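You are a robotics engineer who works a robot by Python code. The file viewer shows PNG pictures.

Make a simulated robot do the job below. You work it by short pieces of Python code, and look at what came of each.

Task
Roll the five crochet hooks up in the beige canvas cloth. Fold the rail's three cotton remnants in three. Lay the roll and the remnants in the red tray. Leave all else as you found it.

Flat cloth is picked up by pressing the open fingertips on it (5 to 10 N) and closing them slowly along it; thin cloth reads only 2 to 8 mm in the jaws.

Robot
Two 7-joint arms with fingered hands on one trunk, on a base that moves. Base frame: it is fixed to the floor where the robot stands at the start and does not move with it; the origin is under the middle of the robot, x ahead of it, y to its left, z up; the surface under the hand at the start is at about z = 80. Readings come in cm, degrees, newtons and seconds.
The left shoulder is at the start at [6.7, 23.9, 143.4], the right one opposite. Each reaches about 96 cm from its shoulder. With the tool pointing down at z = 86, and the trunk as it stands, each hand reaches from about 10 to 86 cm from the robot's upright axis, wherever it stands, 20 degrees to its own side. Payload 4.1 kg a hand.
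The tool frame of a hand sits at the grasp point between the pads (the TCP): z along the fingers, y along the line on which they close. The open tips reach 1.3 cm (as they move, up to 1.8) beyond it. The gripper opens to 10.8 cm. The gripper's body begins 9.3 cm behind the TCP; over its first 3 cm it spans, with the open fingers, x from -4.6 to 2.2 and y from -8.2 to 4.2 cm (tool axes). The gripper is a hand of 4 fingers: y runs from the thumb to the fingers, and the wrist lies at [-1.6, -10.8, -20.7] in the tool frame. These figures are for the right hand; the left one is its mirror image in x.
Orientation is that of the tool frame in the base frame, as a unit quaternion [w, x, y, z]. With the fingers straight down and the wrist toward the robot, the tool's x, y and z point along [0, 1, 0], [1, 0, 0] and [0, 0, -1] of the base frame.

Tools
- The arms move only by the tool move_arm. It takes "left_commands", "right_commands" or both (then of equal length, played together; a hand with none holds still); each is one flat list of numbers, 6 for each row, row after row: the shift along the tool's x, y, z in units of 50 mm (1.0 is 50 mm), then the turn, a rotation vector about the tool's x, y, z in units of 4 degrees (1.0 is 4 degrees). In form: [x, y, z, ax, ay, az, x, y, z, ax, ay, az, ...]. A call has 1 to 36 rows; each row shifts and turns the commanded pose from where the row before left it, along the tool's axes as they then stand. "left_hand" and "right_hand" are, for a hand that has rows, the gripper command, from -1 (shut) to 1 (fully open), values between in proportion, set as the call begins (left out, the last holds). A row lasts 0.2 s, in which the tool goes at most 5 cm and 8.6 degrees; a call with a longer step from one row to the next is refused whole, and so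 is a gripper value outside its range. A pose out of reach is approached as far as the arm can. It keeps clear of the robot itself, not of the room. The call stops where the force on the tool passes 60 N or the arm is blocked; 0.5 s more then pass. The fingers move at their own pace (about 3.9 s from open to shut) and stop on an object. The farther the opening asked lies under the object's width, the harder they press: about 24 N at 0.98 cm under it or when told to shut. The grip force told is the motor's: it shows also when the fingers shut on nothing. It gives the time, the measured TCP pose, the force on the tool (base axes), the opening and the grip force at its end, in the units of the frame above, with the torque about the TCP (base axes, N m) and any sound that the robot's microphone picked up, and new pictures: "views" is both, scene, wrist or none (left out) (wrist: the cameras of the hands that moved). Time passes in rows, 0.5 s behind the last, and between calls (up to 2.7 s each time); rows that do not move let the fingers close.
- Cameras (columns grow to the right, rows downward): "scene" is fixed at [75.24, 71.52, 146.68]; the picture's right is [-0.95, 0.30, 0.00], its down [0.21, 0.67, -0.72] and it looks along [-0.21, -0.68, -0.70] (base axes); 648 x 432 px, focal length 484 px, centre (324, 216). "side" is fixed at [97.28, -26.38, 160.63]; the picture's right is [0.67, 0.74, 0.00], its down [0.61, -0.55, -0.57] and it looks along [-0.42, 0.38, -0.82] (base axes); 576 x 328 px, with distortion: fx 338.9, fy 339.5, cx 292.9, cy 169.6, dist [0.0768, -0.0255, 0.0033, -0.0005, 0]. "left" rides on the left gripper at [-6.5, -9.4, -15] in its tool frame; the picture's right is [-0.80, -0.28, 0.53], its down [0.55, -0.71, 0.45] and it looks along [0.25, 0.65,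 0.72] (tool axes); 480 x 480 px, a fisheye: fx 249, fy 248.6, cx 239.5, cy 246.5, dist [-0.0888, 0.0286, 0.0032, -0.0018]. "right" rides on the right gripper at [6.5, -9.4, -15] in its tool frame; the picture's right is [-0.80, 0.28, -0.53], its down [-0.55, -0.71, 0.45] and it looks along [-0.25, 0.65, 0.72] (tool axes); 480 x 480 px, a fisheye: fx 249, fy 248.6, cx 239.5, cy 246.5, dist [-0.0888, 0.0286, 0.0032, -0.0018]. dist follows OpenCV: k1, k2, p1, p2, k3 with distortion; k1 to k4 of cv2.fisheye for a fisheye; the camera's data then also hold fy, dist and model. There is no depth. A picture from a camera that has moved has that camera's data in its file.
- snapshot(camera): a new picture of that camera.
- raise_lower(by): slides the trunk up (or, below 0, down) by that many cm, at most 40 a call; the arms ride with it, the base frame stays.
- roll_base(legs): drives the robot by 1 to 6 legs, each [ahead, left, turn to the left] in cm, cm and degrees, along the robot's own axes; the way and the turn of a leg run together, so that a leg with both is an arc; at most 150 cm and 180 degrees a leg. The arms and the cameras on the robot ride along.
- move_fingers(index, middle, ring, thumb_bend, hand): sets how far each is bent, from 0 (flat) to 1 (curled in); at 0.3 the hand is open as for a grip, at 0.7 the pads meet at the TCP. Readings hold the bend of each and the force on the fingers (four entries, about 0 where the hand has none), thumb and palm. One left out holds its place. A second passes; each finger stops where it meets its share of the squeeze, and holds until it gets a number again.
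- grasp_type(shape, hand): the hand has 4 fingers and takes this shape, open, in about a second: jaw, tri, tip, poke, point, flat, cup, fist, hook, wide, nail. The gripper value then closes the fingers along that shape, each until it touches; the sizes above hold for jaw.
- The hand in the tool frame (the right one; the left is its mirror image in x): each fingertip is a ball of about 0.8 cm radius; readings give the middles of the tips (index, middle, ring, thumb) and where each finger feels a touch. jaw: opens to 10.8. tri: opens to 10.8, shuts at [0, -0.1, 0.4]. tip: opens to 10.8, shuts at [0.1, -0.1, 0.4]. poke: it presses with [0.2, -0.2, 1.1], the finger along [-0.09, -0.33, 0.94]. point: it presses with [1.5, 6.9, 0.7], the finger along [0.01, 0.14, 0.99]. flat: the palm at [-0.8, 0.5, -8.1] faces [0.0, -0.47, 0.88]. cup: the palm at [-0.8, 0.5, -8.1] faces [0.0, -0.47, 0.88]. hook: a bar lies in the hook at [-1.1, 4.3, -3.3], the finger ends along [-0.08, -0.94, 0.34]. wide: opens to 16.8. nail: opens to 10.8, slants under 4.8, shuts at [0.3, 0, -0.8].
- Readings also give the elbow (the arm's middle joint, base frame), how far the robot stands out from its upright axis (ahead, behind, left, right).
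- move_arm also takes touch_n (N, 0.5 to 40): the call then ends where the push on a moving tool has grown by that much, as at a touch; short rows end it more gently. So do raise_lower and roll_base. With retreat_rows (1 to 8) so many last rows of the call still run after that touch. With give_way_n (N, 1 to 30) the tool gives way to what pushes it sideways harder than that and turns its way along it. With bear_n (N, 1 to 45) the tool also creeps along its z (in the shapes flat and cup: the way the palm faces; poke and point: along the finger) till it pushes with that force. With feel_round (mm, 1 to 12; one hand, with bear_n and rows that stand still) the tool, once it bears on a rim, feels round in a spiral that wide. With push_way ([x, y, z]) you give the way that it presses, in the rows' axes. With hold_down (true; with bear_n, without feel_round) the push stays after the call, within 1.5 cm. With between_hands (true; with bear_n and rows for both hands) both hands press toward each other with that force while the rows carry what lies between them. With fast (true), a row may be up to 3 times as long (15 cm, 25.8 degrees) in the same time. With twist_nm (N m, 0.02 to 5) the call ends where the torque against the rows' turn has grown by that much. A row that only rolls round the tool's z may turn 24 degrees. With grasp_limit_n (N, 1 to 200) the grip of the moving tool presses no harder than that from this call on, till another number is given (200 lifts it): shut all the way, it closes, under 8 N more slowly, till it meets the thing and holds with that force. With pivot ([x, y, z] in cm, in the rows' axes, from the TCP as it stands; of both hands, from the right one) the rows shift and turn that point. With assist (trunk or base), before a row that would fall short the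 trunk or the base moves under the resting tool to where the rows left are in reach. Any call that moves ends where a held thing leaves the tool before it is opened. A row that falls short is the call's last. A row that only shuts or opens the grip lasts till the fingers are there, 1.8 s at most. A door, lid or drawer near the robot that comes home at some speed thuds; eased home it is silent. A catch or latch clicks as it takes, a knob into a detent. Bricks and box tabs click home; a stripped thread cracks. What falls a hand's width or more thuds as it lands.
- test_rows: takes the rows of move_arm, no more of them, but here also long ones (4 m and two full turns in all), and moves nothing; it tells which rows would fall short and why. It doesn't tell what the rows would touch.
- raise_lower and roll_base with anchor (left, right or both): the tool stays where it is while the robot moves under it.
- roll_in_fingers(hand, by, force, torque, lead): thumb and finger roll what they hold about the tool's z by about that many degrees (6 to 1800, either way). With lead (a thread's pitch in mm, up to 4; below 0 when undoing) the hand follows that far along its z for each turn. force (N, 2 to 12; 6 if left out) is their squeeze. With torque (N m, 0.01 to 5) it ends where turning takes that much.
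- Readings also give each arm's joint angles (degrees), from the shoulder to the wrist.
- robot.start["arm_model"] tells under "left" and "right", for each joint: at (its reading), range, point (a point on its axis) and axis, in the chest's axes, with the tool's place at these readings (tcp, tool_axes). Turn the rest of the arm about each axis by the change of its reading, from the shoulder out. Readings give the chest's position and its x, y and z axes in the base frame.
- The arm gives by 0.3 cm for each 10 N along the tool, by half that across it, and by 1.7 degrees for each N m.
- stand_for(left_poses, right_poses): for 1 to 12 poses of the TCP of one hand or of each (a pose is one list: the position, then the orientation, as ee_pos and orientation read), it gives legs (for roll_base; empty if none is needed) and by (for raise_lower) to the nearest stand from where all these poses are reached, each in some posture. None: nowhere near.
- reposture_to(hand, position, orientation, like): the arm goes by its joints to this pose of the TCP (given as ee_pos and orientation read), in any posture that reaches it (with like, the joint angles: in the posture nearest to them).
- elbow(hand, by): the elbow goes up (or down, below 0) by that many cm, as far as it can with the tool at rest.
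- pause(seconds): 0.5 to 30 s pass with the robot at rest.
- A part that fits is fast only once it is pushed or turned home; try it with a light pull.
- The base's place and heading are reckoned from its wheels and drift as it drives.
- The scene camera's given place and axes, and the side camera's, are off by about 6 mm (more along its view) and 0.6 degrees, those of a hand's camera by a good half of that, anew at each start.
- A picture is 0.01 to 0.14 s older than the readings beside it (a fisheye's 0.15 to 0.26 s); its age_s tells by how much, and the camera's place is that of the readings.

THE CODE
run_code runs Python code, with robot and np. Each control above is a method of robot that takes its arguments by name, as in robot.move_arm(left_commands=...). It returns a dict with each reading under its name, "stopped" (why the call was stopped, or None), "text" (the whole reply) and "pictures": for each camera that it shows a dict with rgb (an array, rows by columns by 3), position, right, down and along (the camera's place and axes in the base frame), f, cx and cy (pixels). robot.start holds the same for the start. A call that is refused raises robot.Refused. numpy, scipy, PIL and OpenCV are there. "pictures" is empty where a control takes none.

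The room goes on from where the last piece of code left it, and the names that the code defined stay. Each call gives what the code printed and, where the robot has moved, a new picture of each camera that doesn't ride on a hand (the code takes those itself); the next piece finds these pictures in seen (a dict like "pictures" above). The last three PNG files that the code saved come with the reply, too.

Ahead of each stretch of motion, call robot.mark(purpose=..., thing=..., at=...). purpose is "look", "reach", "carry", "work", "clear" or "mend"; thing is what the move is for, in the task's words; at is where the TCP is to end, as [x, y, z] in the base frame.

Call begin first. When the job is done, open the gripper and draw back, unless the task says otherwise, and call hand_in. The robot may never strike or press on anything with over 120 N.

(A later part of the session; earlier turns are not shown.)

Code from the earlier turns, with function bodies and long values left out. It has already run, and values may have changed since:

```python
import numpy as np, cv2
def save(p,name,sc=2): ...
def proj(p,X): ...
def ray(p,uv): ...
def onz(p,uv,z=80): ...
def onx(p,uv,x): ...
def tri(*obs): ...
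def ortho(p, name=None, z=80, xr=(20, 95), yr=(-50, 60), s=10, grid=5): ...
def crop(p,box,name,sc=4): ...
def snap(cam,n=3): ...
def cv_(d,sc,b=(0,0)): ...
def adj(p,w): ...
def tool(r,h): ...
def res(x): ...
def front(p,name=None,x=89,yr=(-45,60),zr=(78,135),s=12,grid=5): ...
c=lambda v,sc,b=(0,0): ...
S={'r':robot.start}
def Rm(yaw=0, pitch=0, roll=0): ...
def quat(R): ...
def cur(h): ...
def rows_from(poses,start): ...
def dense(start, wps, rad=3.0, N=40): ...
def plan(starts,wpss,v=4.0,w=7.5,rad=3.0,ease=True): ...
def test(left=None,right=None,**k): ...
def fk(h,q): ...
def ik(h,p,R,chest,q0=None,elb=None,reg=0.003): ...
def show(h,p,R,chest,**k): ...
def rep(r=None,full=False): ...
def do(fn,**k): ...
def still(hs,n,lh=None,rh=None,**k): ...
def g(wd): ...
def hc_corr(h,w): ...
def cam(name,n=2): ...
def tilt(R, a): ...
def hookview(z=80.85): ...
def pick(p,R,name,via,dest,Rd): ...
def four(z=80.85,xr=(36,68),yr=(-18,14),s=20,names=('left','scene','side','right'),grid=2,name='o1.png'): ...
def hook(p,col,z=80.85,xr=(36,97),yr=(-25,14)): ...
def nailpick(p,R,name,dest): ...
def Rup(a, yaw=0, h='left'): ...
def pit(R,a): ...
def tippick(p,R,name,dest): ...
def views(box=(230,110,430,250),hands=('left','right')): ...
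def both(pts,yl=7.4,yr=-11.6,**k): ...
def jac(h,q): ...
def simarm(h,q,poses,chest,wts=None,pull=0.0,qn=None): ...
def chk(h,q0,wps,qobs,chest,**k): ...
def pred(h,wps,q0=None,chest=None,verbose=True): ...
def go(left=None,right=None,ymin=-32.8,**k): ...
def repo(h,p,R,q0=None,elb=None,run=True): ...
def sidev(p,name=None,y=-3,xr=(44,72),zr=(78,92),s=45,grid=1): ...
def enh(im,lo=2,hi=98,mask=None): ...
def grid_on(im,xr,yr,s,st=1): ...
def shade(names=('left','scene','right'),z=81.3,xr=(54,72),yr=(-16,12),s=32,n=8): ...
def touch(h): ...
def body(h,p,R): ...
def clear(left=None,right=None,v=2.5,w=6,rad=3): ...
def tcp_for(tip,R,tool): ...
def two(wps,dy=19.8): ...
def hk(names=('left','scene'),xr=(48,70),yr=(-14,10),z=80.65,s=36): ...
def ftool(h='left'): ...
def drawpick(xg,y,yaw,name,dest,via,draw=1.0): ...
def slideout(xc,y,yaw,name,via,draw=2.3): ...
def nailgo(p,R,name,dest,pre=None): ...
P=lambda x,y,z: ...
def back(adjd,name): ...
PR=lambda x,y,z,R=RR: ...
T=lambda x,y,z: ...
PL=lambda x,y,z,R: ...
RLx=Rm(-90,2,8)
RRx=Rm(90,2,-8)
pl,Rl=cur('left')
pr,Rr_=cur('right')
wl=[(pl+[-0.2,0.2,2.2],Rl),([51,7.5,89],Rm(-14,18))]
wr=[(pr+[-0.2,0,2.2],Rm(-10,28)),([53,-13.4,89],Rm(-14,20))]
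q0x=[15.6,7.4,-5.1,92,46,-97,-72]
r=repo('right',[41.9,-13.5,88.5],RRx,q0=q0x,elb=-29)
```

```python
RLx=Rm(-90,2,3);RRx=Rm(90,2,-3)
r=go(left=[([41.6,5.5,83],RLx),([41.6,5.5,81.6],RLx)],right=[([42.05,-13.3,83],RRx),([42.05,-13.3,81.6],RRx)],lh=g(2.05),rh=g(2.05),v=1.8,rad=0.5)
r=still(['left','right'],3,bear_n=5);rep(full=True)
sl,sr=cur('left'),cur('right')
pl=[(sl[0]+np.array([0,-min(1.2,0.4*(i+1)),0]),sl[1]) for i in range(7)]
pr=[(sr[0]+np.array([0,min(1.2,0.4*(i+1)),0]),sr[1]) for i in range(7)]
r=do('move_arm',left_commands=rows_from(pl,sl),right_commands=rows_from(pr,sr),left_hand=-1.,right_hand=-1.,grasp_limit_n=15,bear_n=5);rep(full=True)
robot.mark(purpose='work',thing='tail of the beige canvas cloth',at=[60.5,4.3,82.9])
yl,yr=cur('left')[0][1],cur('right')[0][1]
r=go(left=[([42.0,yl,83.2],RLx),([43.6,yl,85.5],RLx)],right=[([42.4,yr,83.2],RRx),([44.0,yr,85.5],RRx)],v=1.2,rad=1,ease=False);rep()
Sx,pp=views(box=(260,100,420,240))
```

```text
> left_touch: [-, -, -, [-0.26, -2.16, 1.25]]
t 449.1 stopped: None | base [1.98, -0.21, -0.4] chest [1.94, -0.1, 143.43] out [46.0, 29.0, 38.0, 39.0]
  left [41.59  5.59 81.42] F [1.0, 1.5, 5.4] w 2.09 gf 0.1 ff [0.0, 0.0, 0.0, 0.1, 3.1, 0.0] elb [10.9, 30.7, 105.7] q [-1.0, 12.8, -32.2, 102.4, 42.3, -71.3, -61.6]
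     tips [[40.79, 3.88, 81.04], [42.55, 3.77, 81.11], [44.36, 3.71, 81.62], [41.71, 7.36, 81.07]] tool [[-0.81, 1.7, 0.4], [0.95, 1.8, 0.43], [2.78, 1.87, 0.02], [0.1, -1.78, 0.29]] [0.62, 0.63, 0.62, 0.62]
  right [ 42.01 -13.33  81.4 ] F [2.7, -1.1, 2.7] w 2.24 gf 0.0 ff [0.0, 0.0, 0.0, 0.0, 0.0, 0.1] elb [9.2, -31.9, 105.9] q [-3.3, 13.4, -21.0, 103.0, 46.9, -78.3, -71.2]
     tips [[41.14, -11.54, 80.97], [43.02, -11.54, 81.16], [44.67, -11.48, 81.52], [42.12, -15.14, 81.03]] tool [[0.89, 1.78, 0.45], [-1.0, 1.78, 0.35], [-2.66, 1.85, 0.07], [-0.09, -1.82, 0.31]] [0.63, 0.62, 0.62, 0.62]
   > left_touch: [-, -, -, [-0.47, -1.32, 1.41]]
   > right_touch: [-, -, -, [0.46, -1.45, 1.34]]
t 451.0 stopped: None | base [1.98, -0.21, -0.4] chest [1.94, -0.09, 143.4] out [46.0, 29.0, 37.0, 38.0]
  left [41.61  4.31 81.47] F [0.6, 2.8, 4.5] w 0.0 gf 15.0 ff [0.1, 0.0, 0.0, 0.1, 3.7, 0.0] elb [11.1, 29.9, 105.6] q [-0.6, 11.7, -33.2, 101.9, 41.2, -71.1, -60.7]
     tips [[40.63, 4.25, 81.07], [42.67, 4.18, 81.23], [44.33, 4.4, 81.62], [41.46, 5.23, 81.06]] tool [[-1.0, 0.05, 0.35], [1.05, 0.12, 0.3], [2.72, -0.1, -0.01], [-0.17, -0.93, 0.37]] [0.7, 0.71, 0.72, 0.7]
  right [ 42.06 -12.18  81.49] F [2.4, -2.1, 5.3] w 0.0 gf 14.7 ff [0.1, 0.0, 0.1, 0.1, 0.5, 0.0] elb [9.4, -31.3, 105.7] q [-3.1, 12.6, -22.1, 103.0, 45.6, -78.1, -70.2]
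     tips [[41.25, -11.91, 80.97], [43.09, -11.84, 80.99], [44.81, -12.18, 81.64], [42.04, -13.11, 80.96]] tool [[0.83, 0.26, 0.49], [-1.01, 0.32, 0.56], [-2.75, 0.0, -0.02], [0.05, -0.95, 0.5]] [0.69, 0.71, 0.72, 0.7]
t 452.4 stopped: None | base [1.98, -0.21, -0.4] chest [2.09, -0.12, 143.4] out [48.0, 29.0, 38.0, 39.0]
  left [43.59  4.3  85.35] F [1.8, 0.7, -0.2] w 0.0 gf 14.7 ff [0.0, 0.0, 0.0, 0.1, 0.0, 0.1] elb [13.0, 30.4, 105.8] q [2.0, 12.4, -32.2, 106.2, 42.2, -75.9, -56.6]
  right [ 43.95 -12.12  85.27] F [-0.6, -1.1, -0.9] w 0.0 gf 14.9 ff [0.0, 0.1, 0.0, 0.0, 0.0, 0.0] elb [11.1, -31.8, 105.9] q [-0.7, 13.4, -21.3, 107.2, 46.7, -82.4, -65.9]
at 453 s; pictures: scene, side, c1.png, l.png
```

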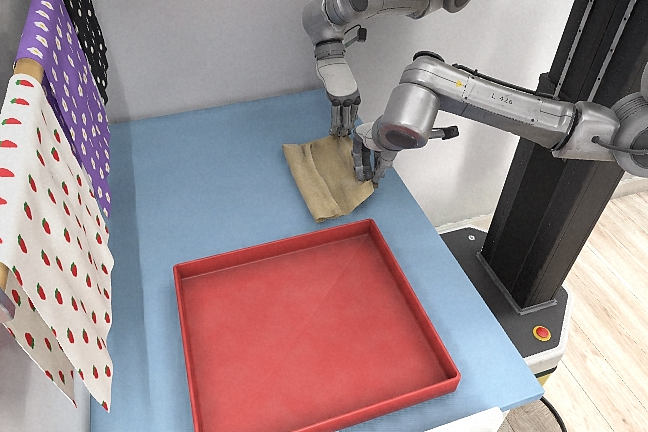

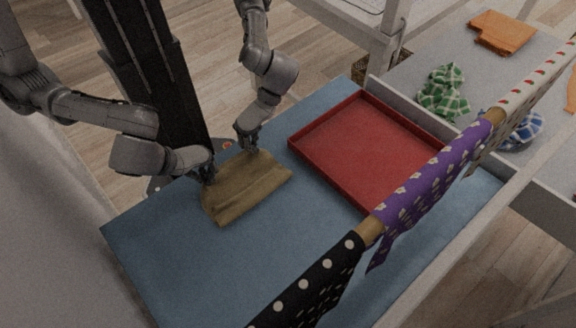

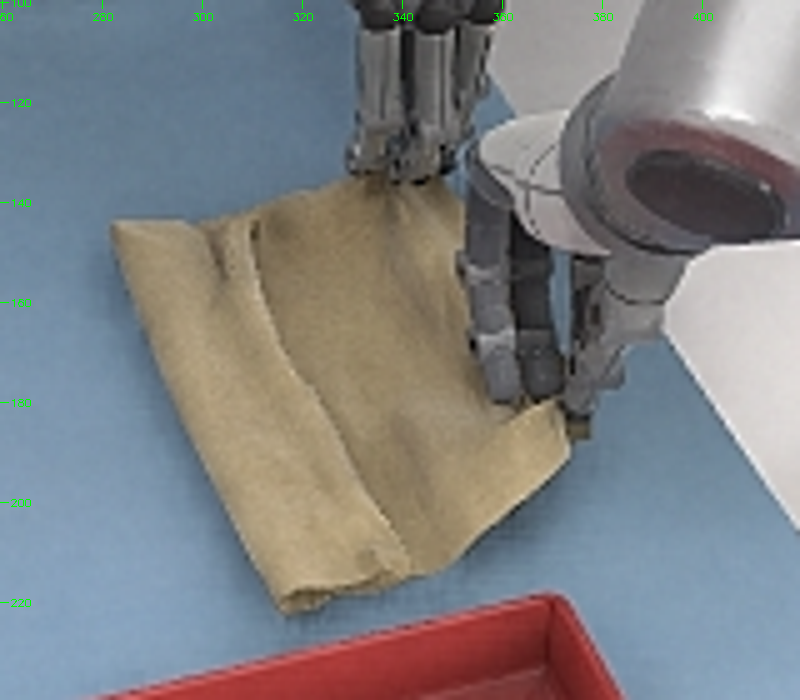

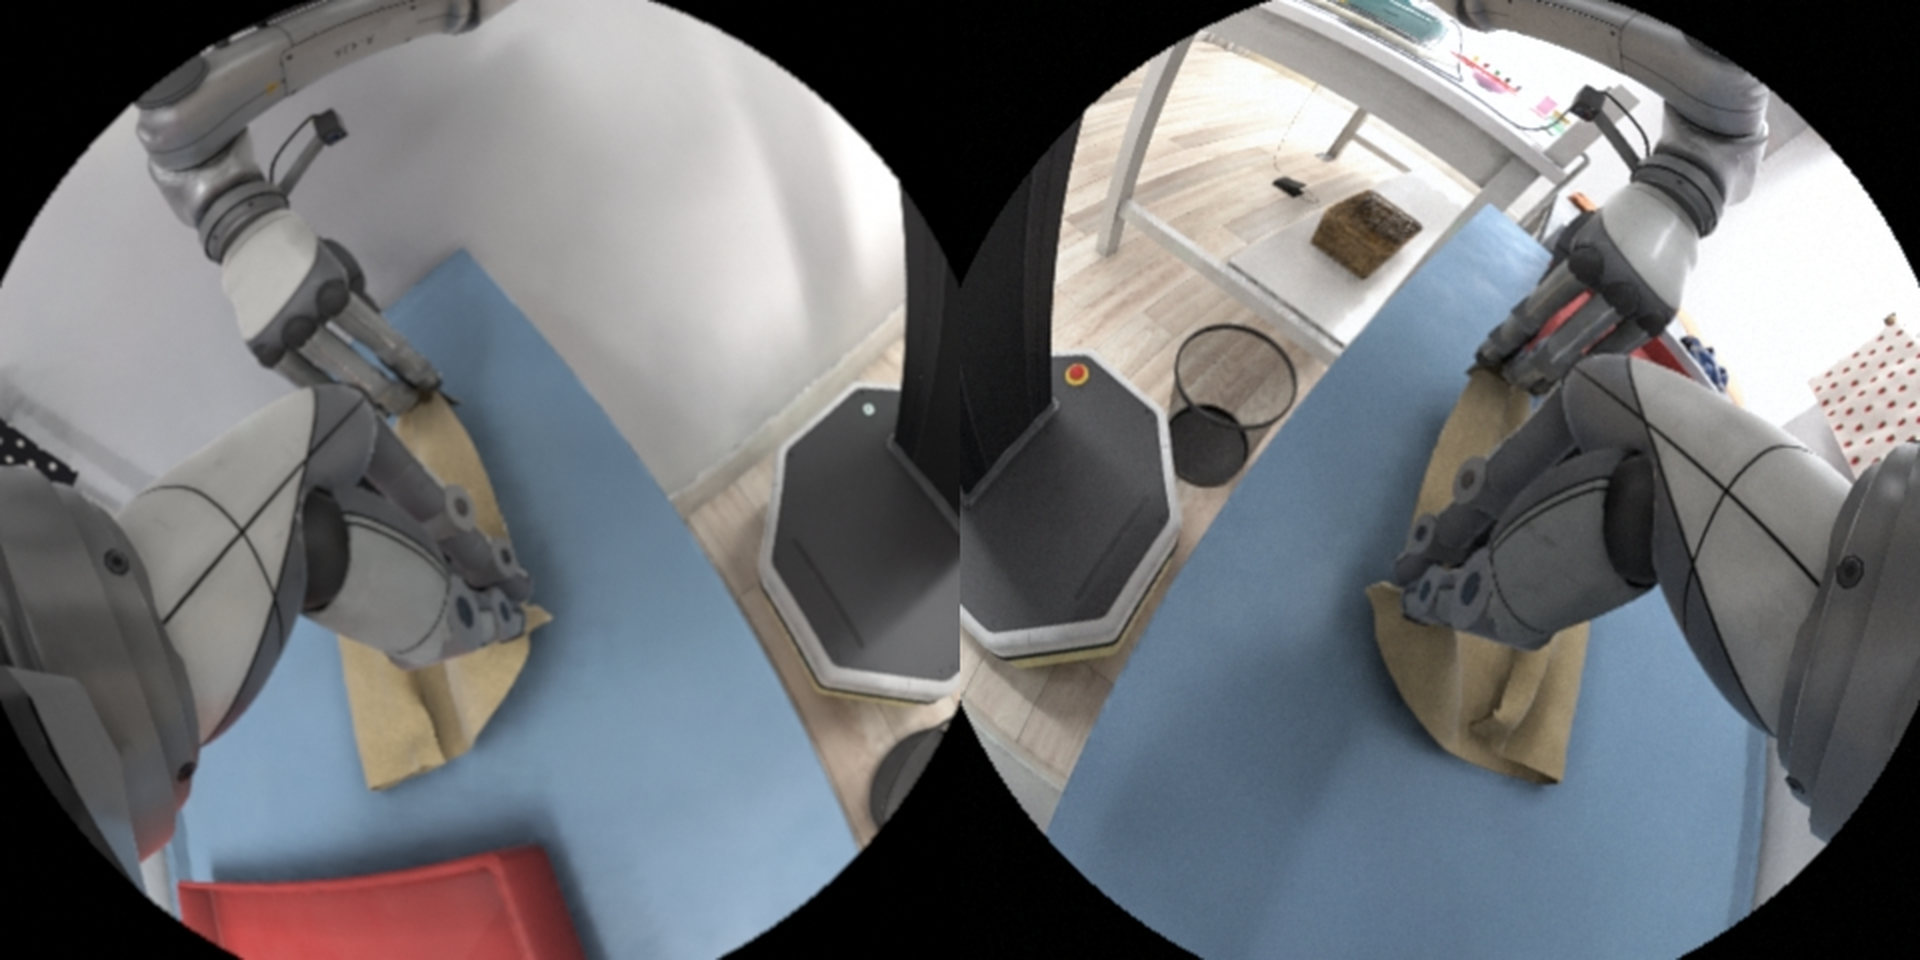

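```python
def X2(wps,yl=4.7,yr=-12.5):
    return [([x,yl,z],Rm(-90,2,-a)) for x,z,a in wps],[([x+0.2,yr,z],Rm(90,2,a)) for x,z,a in wps]
A1=[(47.2,89.0,2),(52,90.6,10),(56,89.4,18)]
A2=[(59,86.4,24),(60.3,83.4,24)]
wl,wr=X2(A1+A2);pred('right',wr);pred('left',wl);print(test(wl,wr)['text'][:300]);clear(wl,wr)
wl,wr=X2(A1)
r=go(left=wl,right=wr,v=1.3,w=4,rad=2);rep()
Sx,pp=views(box=(240,90,400,240))
```

```text
right q [ 62.   5. -29.  -5.  82. -78. -94.] elbow [ 44.8 -18.8 127.5] elbow y range -32.0 -18.8 zmin 106.0 wrist y -25.9 -23.6 zmin 102.4
left q [ 49.   6. -36.  29.  82. -79. -72.] elbow [ 40.2  21.3 120. ] elbow y range 19.4 30.3 zmin 106.0 wrist y 16.1 16.3 zmin 101.8
left hand would fall short: row 5 (row 5: the arm is stretched; short by 0.8 cm and 0.0 degrees; the last pose is in reach with the trunk moved by -15.0 cm; with assist the robot looks for a place from which the rows are in reach)
right hand would fall short: row 5 (row 5: the arm is stretched; shor
clear [5.4 5.8 6.  6.  6.  6.  6.  6.  6.  6. ]
t 458.2 stopped: None | base [1.98, -0.21, -0.4] chest [2.36, -0.1, 143.33] out [68.0, 29.0, 37.0, 38.0]
  left [56.    4.71 89.37] F [2.1, 1.7, -1.6] w 0.0 gf 14.4 ff [0.0, 0.1, 0.0, 0.0, 0.1, 0.1] elb [31.7, 29.1, 112.5] q [30.6, 13.5, -29.1, 75.9, 67.9, -85.8, -50.2]
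  right [ 56.19 -12.5   89.5 ] F [-1.2, 0.0, -0.7] w 0.0 gf 14.9 ff [0.1, 0.1, 0.1, 0.0, 0.1, 0.0] elb [29.9, -30.3, 111.5] q [27.4, 13.3, -16.7, 75.9, 63.4, -95.7, -58.3]
at 458 s; pictures: scene, side, c1.png, l.png
```

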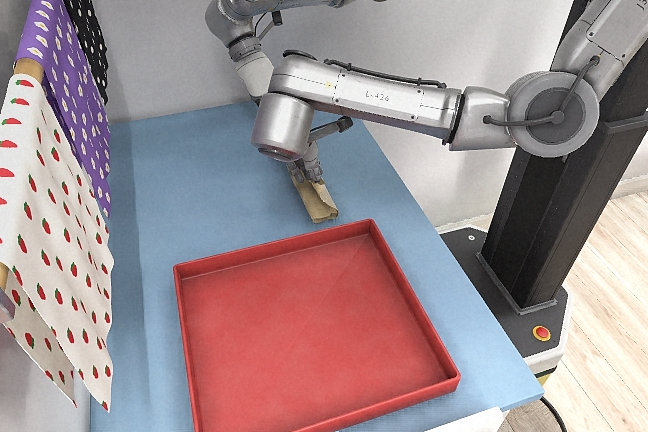

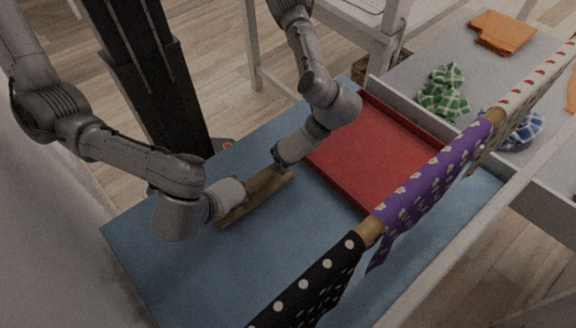

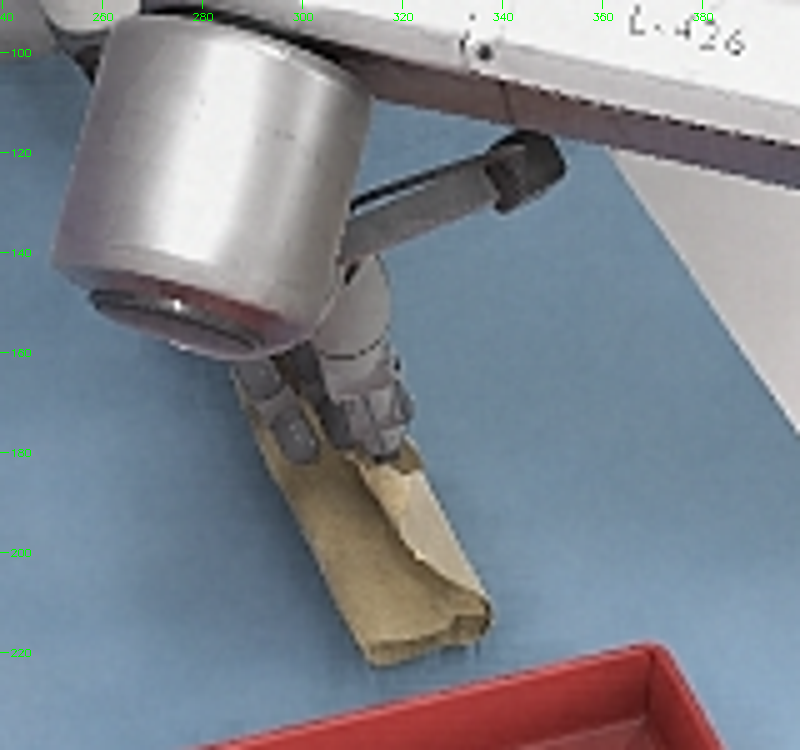

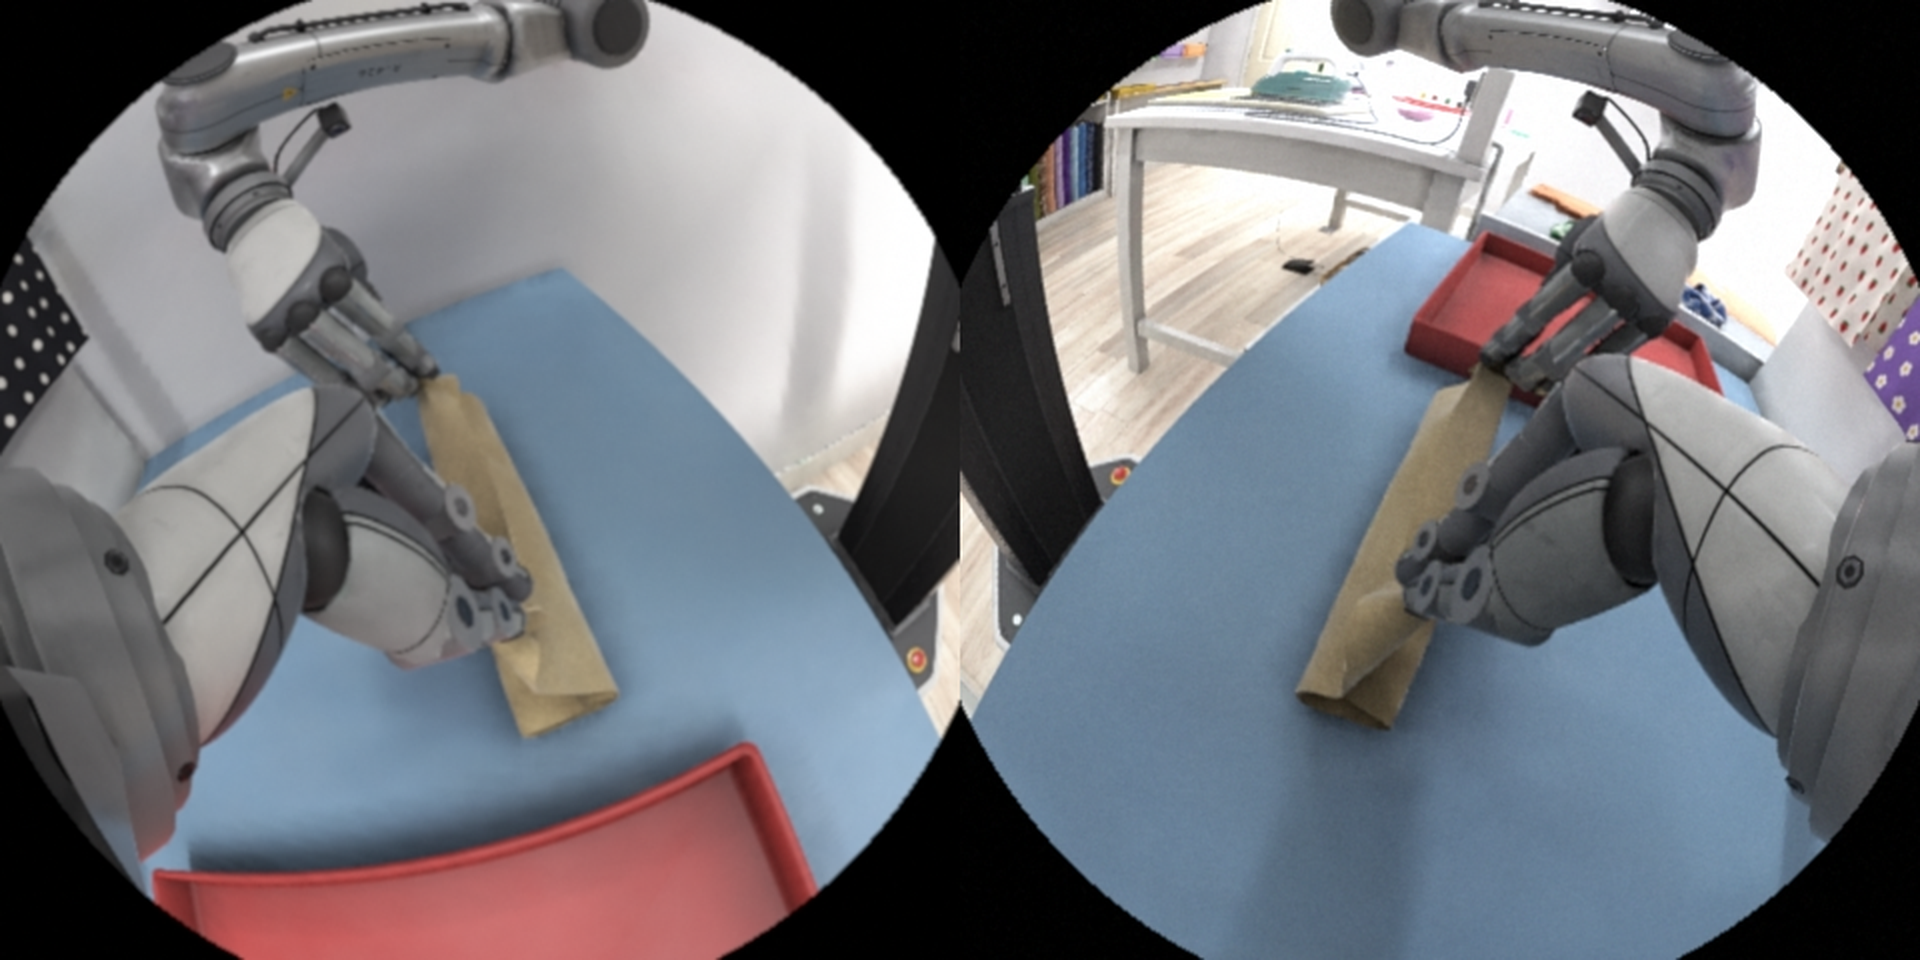

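```python
for a in(18,15,12):
    wl,wr=X2([(59,86.4,a),(60.5,83.2,a),(59.5,82.0,a)]);t=test(wl,wr)['text'];print(a,t[:160].replace('\n',' '));pred('right',wr)
wl,wr=X2([(59,86.4,15),(60.4,83.3,14)])
r=go(left=wl,right=wr,v=1.0,w=4,rad=1.5);rep(full=True)
Sx,pp=views(box=(240,90,400,240))
D=cam('side',6);crop(D,(195,150,310,245),'c2.png',9)
```

```text
18 every row is in reach left fingertips at the last pose, as now bent (base frame): [[58.4, 4.7, 81.9], [60.3, 4.7, 81.3], [62.0, 4.8, 81.1], [59.2, 5.7, 81.6]] r
right q [ 39.   9. -19.  41.  65. -83. -77.] elbow [ 36.8 -26.  116. ] elbow y range -29.8 -26.0 zmin 112.1 wrist y -24.0 -23.9 zmin 100.8
15 every row is in reach left fingertips at the last pose, as now bent (base frame): [[58.4, 4.7, 81.8], [60.3, 4.7, 81.3], [62.1, 4.8, 81.2], [59.3, 5.7, 81.5]] r
right q [ 36.  10. -19.  48.  64. -83. -75.] elbow [ 35.  -27.  114.5] elbow y range -29.9 -27.0 zmin 111.9 wrist y -24.0 -23.9 zmin 101.2
12 every row is in reach left fingertips at the last pose, as now bent (base frame): [[58.4, 4.7, 81.8], [60.4, 4.7, 81.3], [62.1, 4.8, 81.4], [59.3, 5.7, 81.5]] r
right q [ 33.  11. -19.  54.  62. -82. -75.] elbow [ 33.5 -27.7 113.4] elbow y range -30.0 -27.7 zmin 111.8 wrist y -24.0 -23.9 zmin 101.5
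t 460.9 stopped: None | base [1.98, -0.21, -0.4] chest [2.34, -0.12, 143.34] out [70.0, 29.0, 34.0, 35.0]
  left [60.39  4.77 83.25] F [-0.3, 0.5, -0.3] w 0.0 gf 14.9 ff [0.0, 0.1, 0.1, 0.0, 0.1, 0.1] elb [35.5, 25.2, 115.0] q [38.0, 9.0, -29.9, 52.1, 68.9, -76.1, -66.4]
     tips [[59.34, 4.71, 83.15], [61.34, 4.64, 82.71], [63.03, 4.86, 82.6], [60.13, 5.69, 82.9]] tool [[-1.0, 0.05, 0.35], [1.05, 0.12, 0.3], [2.72, -0.1, -0.01], [-0.17, -0.93, 0.37]] [0.7, 0.71, 0.72, 0.7]
  right [ 60.61 -12.55  83.26] F [1.1, 1.6, -0.5] w 0.0 gf 16.0 ff [0.1, 0.1, 0.0, 0.0, 0.0, 0.0] elb [34.5, -27.6, 114.41] q [35.6, 10.8, -18.6, 51.9, 63.5, -83.7, -73.3]
     tips [[59.66, -12.34, 83.08], [61.33, -12.44, 82.64], [63.28, -12.56, 82.62], [60.39, -13.08, 83.0]] tool [[0.88, 0.19, 0.41], [-0.85, 0.1, 0.43], [-2.75, 0.0, -0.02], [0.15, -0.54, 0.28]] [0.7, 0.71, 0.72, 0.7]
at 461 s; pictures: scene, side, c1.png, l.png, c2.png
```

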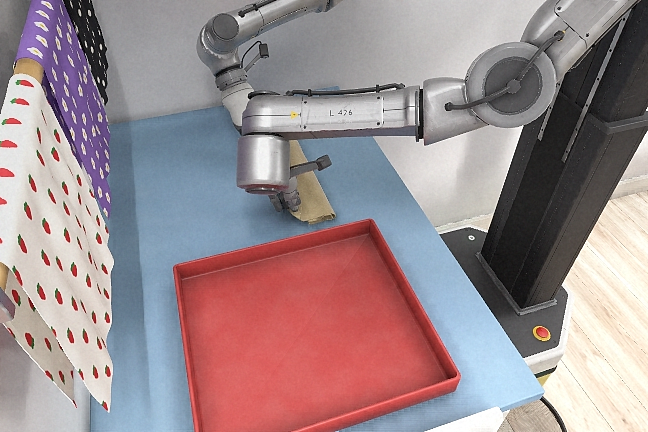

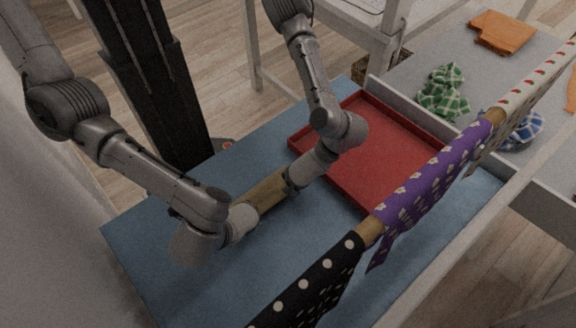

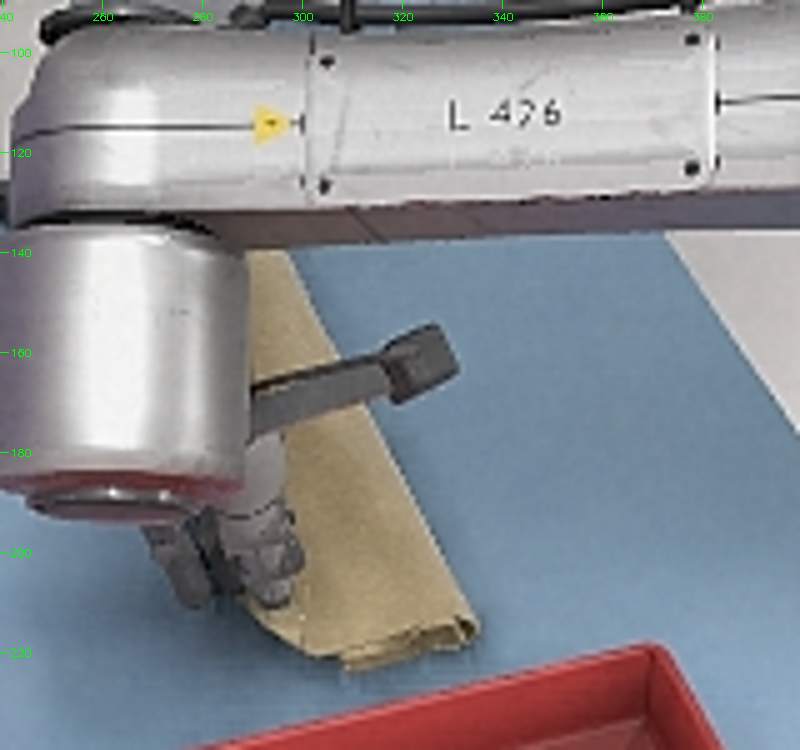

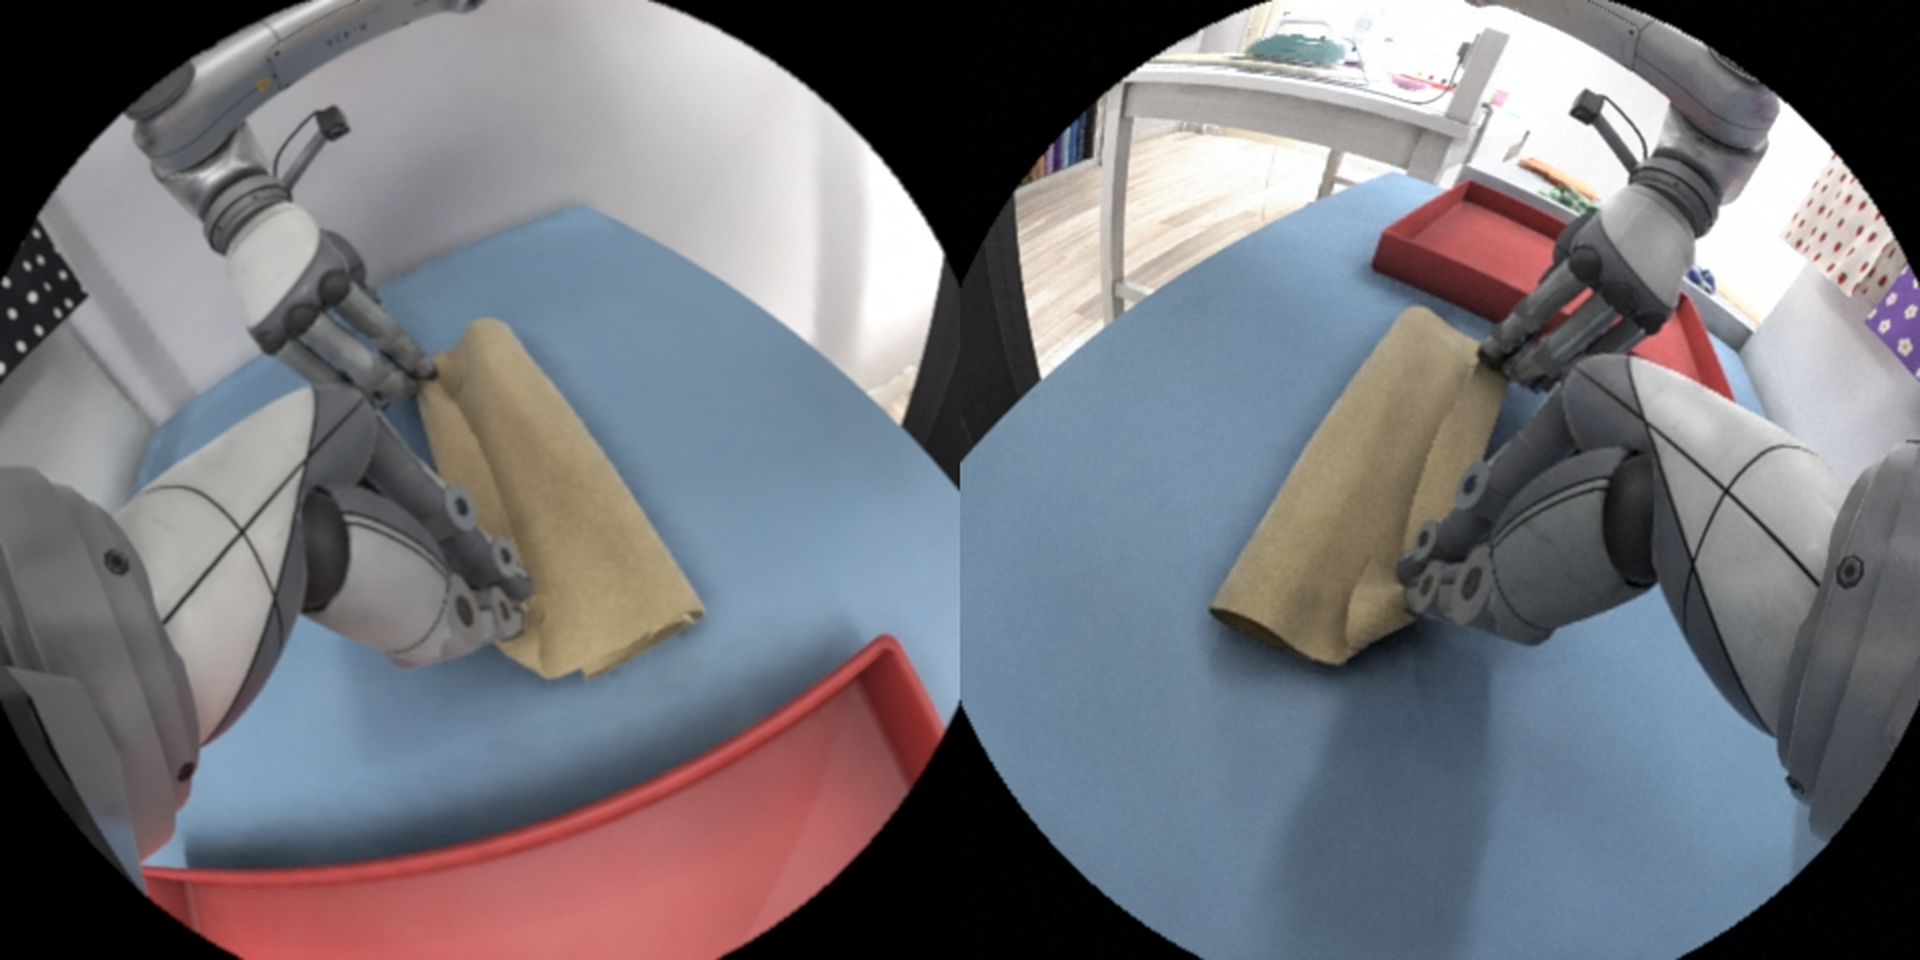

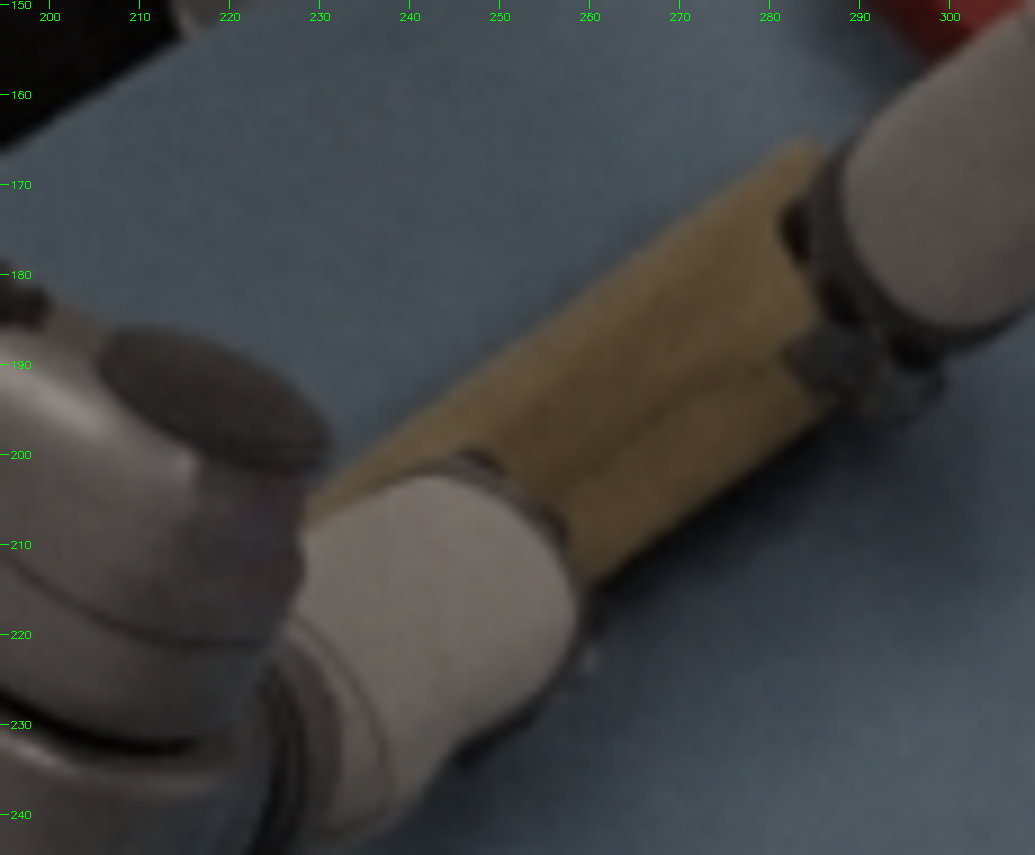

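```python
rep()
```

```text
t 460.9 stopped: None | base [1.98, -0.21, -0.4] chest [2.34, -0.12, 143.34] out [70.0, 29.0, 34.0, 35.0]
  left [60.39  4.77 83.25] F [-0.3, 0.5, -0.3] w 0.0 gf 14.9 ff [0.0, 0.1, 0.1, 0.0, 0.1, 0.1] elb [35.5, 25.2, 115.0] q [38.0, 9.0, -29.9, 52.1, 68.9, -76.1, -66.4]
  right [ 60.61 -12.55  83.26] F [1.1, 1.6, -0.5] w 0.0 gf 16.0 ff [0.1, 0.1, 0.0, 0.0, 0.0, 0.0] elb [34.5, -27.6, 114.41] q [35.6, 10.8, -18.6, 51.9, 63.5, -83.7, -73.3]
at 461 s; pictures: none, as the robot has not moved
```

```python
Sx,pp=views()
sd=cam('side',3); crop(sd,(180,100,380,260),'c2.png',5)
```

```text
at 461 s; pictures: c1.png, l.png, c2.png
```

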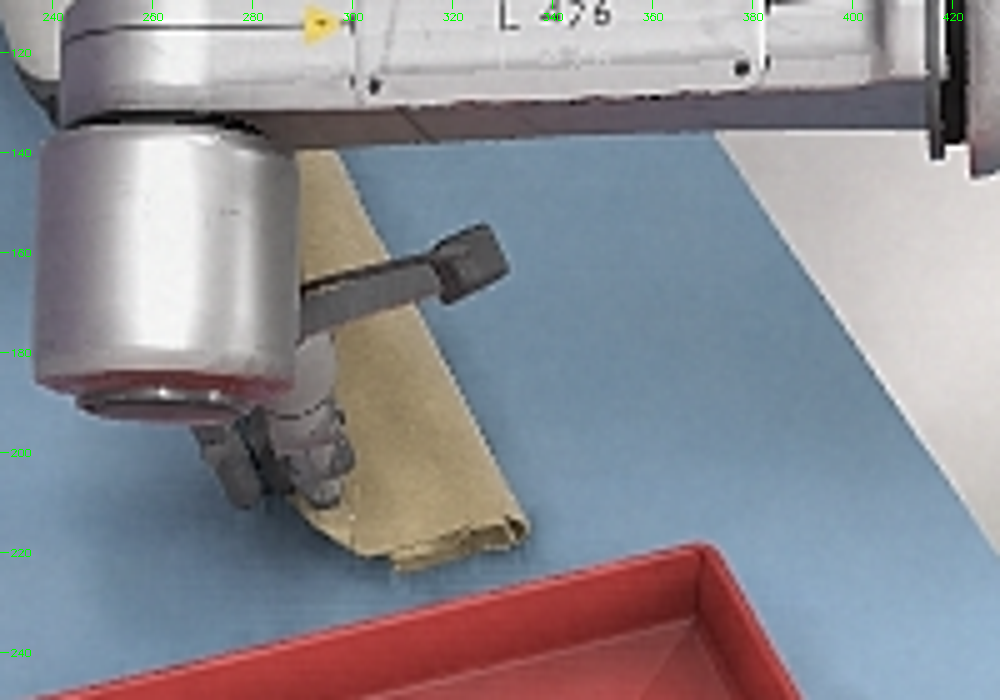

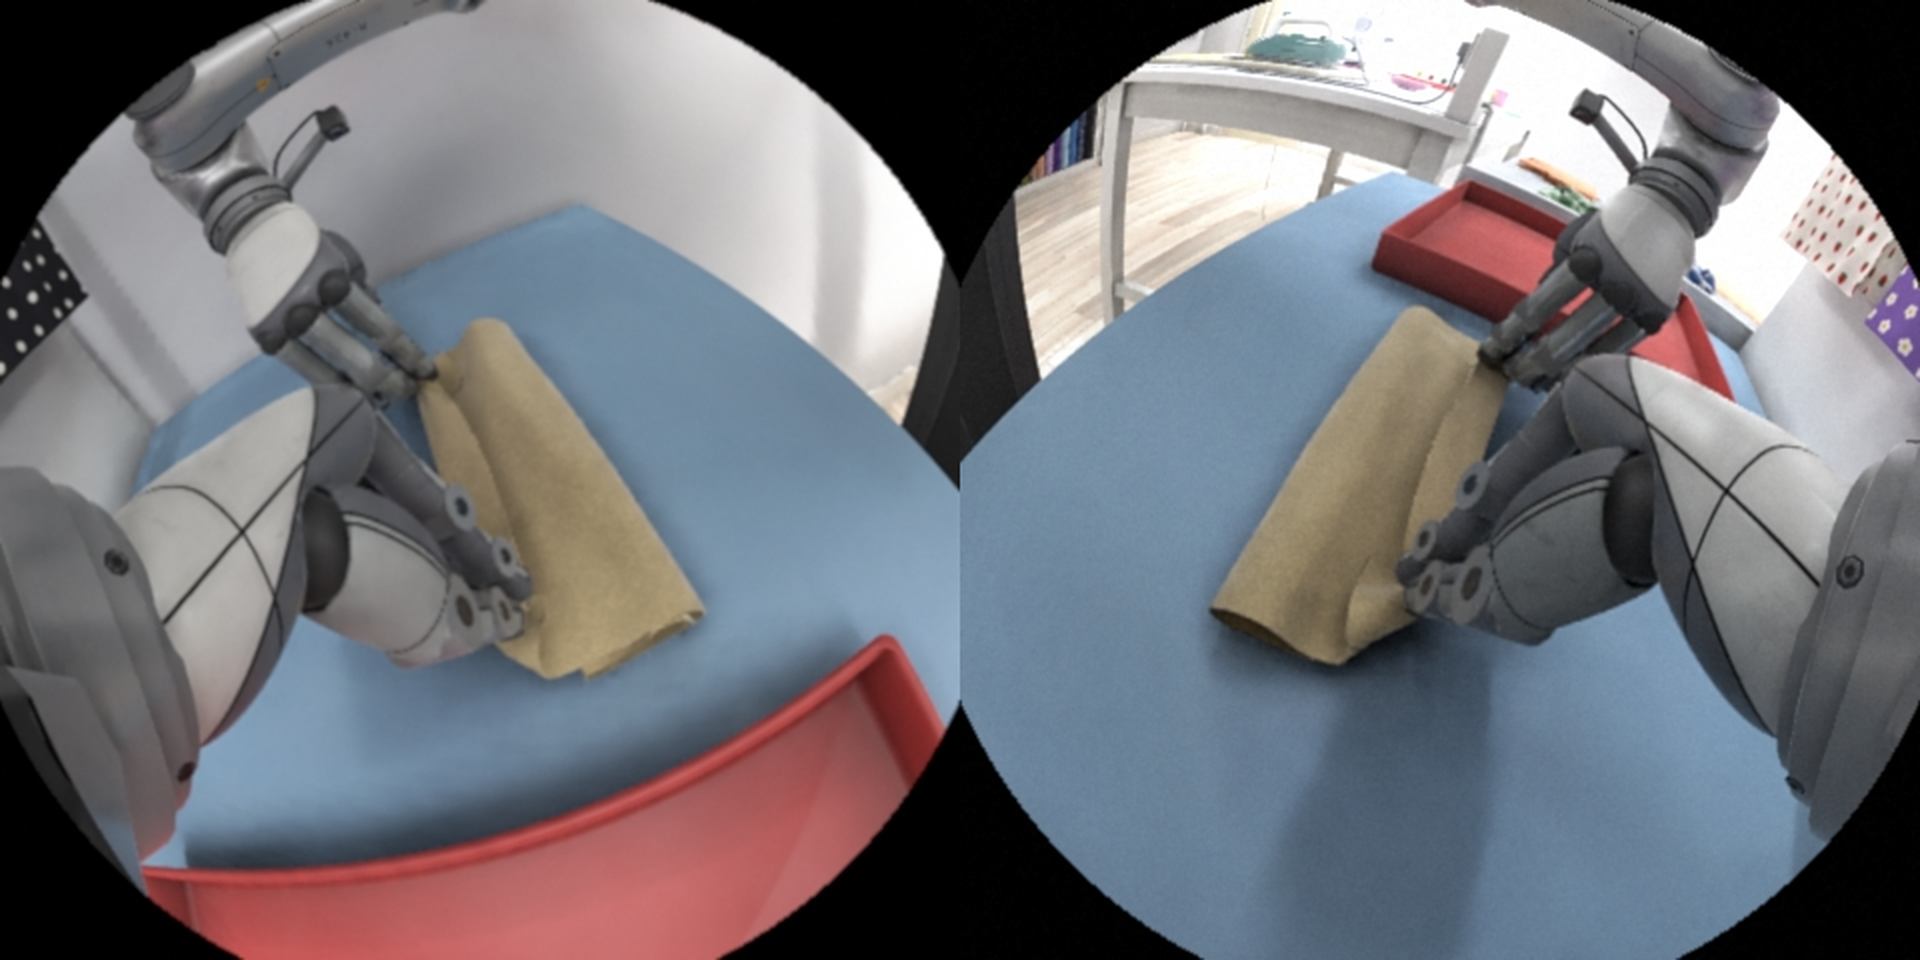

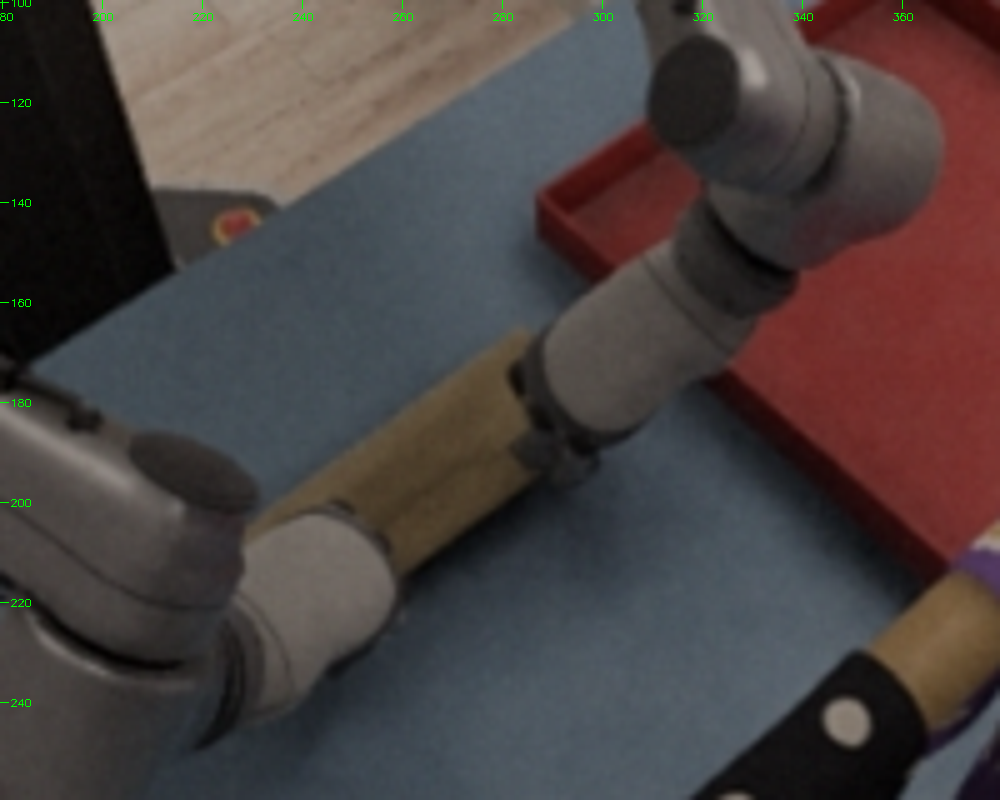

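```python
am=robot.start['arm_model']
print([j['range'] for j in am['right']['joints']] if 'joints' in am['right'] else am['right'])
for dx,dz in [(0,0),(8.5,0),(8.5,-10),(8.5,-20),(0,-15)]:
    ch=np.array(S['r']['chest position'],float)+[dx,0,dz]
    for a in (30,45,60):
        L,R=X2([(60.3,83.6,a)])
        o=[]
        for h,w_ in(('left',L),('right',R)):
            q,e,pts=ik(h,np.array(w_[0][0],float),w_[0][1],ch,q0=np.array(S['r'][h+'_joint angles'],float))
            o.append((round(e,2),q.round(0).tolist(),(pts[3]+ch).round(0).tolist()))
        print(dx,dz,a,o)
```

```text
{'at': [5.24, 15.18, -5.88, 110.61, 8.95, -76.99, 12.39], 'range': [[-66.0, 170.0], [-23.0, 147.0], [-147.0, 147.0], [2.0, 144.0], [-164.0, 164.0], [-115.0, 115.0], [-172.0, 172.0]], 'point': [[6.67, -16.53, 0.05], [6.87, -23.89, 0.06], [7.95, -26.89, -10.98], [13.57, -33.48, -36.53], [24.39, -31.9, -35.11], [45.57, -33.56, -25.36], [48.9, -33.56, -29.74]], 'axis': [[-0.0007, -0.9553, 0.2957], [-0.9956, -0.027, -0.0896], [0.0935, -0.2608, -0.9608], [0.1045, -0.9572, 0.27], [0.8938, 0.2095, 0.3964], [0.1711, -0.9766, 0.1303], [0.605, -0.0002, -0.7962]], 'slides': [False, False, False, False, False, False, False], 'tcp': [56.48, -31.95, -46.02], 'tool_axes': [[-0.0002, 1.0, -0.0005], [1.0, 0.0003, 0.004], [0.004, -0.0005, -1.0]]}
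0 0 30 [(np.float64(2.13), [53.0, 5.0, -41.0, 21.0, 90.0, -79.0, -73.0], [44.0, 20.0, 265.0]), (np.float64(1.98), [52.0, 10.0, -39.0, 21.0, 90.0, -83.0, -78.0], [44.0, -24.0, 265.0])]
0 0 45 [(np.float64(6.22), [53.0, 5.0, -38.0, 21.0, 91.0, -86.0, -65.0], [44.0, 20.0, 265.0]), (np.float64(6.1), [52.0, 10.0, -38.0, 21.0, 90.0, -90.0, -69.0], [44.0, -24.0, 265.0])]
0 0 60 [(np.float64(10.2), [52.0, 5.0, -35.0, 21.0, 91.0, -92.0, -57.0], [44.0, 20.0, 265.0]), (np.float64(10.13), [51.0, 10.0, -34.0, 21.0, 90.0, -96.0, -61.0], [44.0, -24.0, 265.0])]
8.5 0 30 [(np.float64(0.0), [33.0, 9.0, -30.0, 58.0, 73.0, -87.0, -56.0], [52.0, 26.0, 256.0]), (np.float64(0.0), [30.0, 11.0, -18.0, 58.0, 66.0, -95.0, -62.0], [51.0, -28.0, 255.0])]
8.5 0 45 [(np.float64(1.05), [49.0, 4.0, -38.0, 21.0, 90.0, -89.0, -66.0], [59.0, 20.0, 263.0]), (np.float64(0.88), [48.0, 9.0, -36.0, 21.0, 89.0, -93.0, -71.0], [60.0, -24.0, 263.0])]
8.5 0 60 [(np.float64(5.04), [48.0, 4.0, -35.0, 21.0, 91.0, -96.0, -58.0], [59.0, 20.0, 263.0]), (np.float64(4.92), [47.0, 9.0, -35.0, 21.0, 90.0, -100.0, -62.0], [59.0, -24.0, 263.0])]
8.5 -10 30 [(np.float64(0.0), [31.0, 15.0, -29.0, 80.0, 76.0, -94.0, -39.0], [51.0, 30.0, 236.0]), (np.float64(0.0), [27.0, 15.0, -16.0, 80.0, 71.0, -105.0, -46.0], [49.0, -31.0, 235.0])]
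8.5 -10 45 [(np.float64(0.0), [38.0, 11.0, -27.0, 61.0, 83.0, -101.0, -40.0], [55.0, 27.0, 239.0]), (np.float64(0.0), [34.0, 12.0, -15.0, 62.0, 76.0, -111.0, -45.0], [54.0, -29.0, 238.0])]
8.5 -10 60 [(np.float64(0.21), [53.0, 4.0, -28.0, 21.0, 89.0, -106.0, -52.0], [61.0, 20.0, 246.0]), (np.float64(0.06), [51.0, 9.0, -21.0, 21.0, 83.0, -112.0, -56.0], [61.0, -24.0, 245.0])]
8.5 -20 30 [(np.float64(0.0), [34.0, 20.0, -27.0, 94.0, 83.0, -99.0, -26.0], [53.0, 33.0, 218.0]), (np.float64(0.0), [29.0, 19.0, -15.0, 95.0, 80.0, -111.0, -31.0], [51.0, -34.0, 217.0])]
8.5 -20 45 [(np.float64(0.0), [38.0, 18.0, -27.0, 80.0, 93.0, -103.0, -24.0], [56.0, 31.0, 220.0]), (np.float64(0.0), [34.0, 20.0, -18.0, 80.0, 90.0, -113.0, -27.0], [54.0, -34.0, 219.0])]
8.5 -20 60 [(np.float64(0.0), [43.0, 14.0, -26.0, 63.0, 99.0, -110.0, -23.0], [58.0, 28.0, 221.0]), (np.float64(0.0), [41.0, 22.0, -26.0, 64.0, 103.0, -113.0, -26.0], [57.0, -33.0, 222.0])]
0 -15 30 [(np.float64(0.0), [45.0, 13.0, -26.0, 62.0, 79.0, -97.0, -44.0], [42.0, 27.0, 232.0]), (np.float64(0.0), [42.0, 14.0, -14.0, 63.0, 73.0, -106.0, -50.0], [40.0, -29.0, 231.0])]
0 -15 45 [(np.float64(0.15), [61.0, 6.0, -29.0, 21.0, 88.0, -101.0, -57.0], [47.0, 20.0, 241.0]), (np.float64(0.03), [59.0, 11.0, -19.0, 22.0, 79.0, -107.0, -61.0], [47.0, -24.0, 240.0])]
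0 -15 60 [(np.float64(3.87), [60.0, 6.0, -26.0, 21.0, 90.0, -107.0, -49.0], [47.0, 20.0, 240.0]), (np.float64(3.78), [59.0, 12.0, -26.0, 21.0, 90.0, -111.0, -52.0], [47.0, -24.0, 240.0])]
at 461 s; pictures: none, as the robot has not moved
```

```python
robot.mark(purpose='clear',thing='beige canvas cloth',at=[60.2,-3.9,84.6])
L,R=X2([(60.3,83.4,16),(60.2,83.6,17),(60.0,84.7,17)])
go(left=L,right=R,lh=g(3.0),rh=g(3.0),v=0.3,w=2,ease=False,hold=1)
rep()
Sx,pp=views()
```

```text
t 463.0 stopped: None | base [1.98, -0.21, -0.4] chest [2.4, -0.12, 143.33] out [71.0, 29.0, 34.0, 35.0]
  left [60.04  4.7  84.69] F [0.3, 0.6, -1.2] w 2.86 gf 0.1 ff [0.0, 0.1, 0.1, 0.0, 0.0, 0.1] elb [35.9, 25.3, 115.3] q [38.6, 9.4, -29.3, 53.1, 70.0, -79.3, -63.6]
  right [ 60.17 -12.4   84.75] F [1.5, -2.1, -3.1] w 2.71 gf 0.0 ff [0.0, 0.1, 0.1, 0.0, 0.0, 0.0] elb [34.7, -27.7, 114.6] q [36.0, 11.0, -18.3, 53.4, 64.0, -87.1, -69.8]
at 463 s; pictures: scene, side, c1.png, l.png
```

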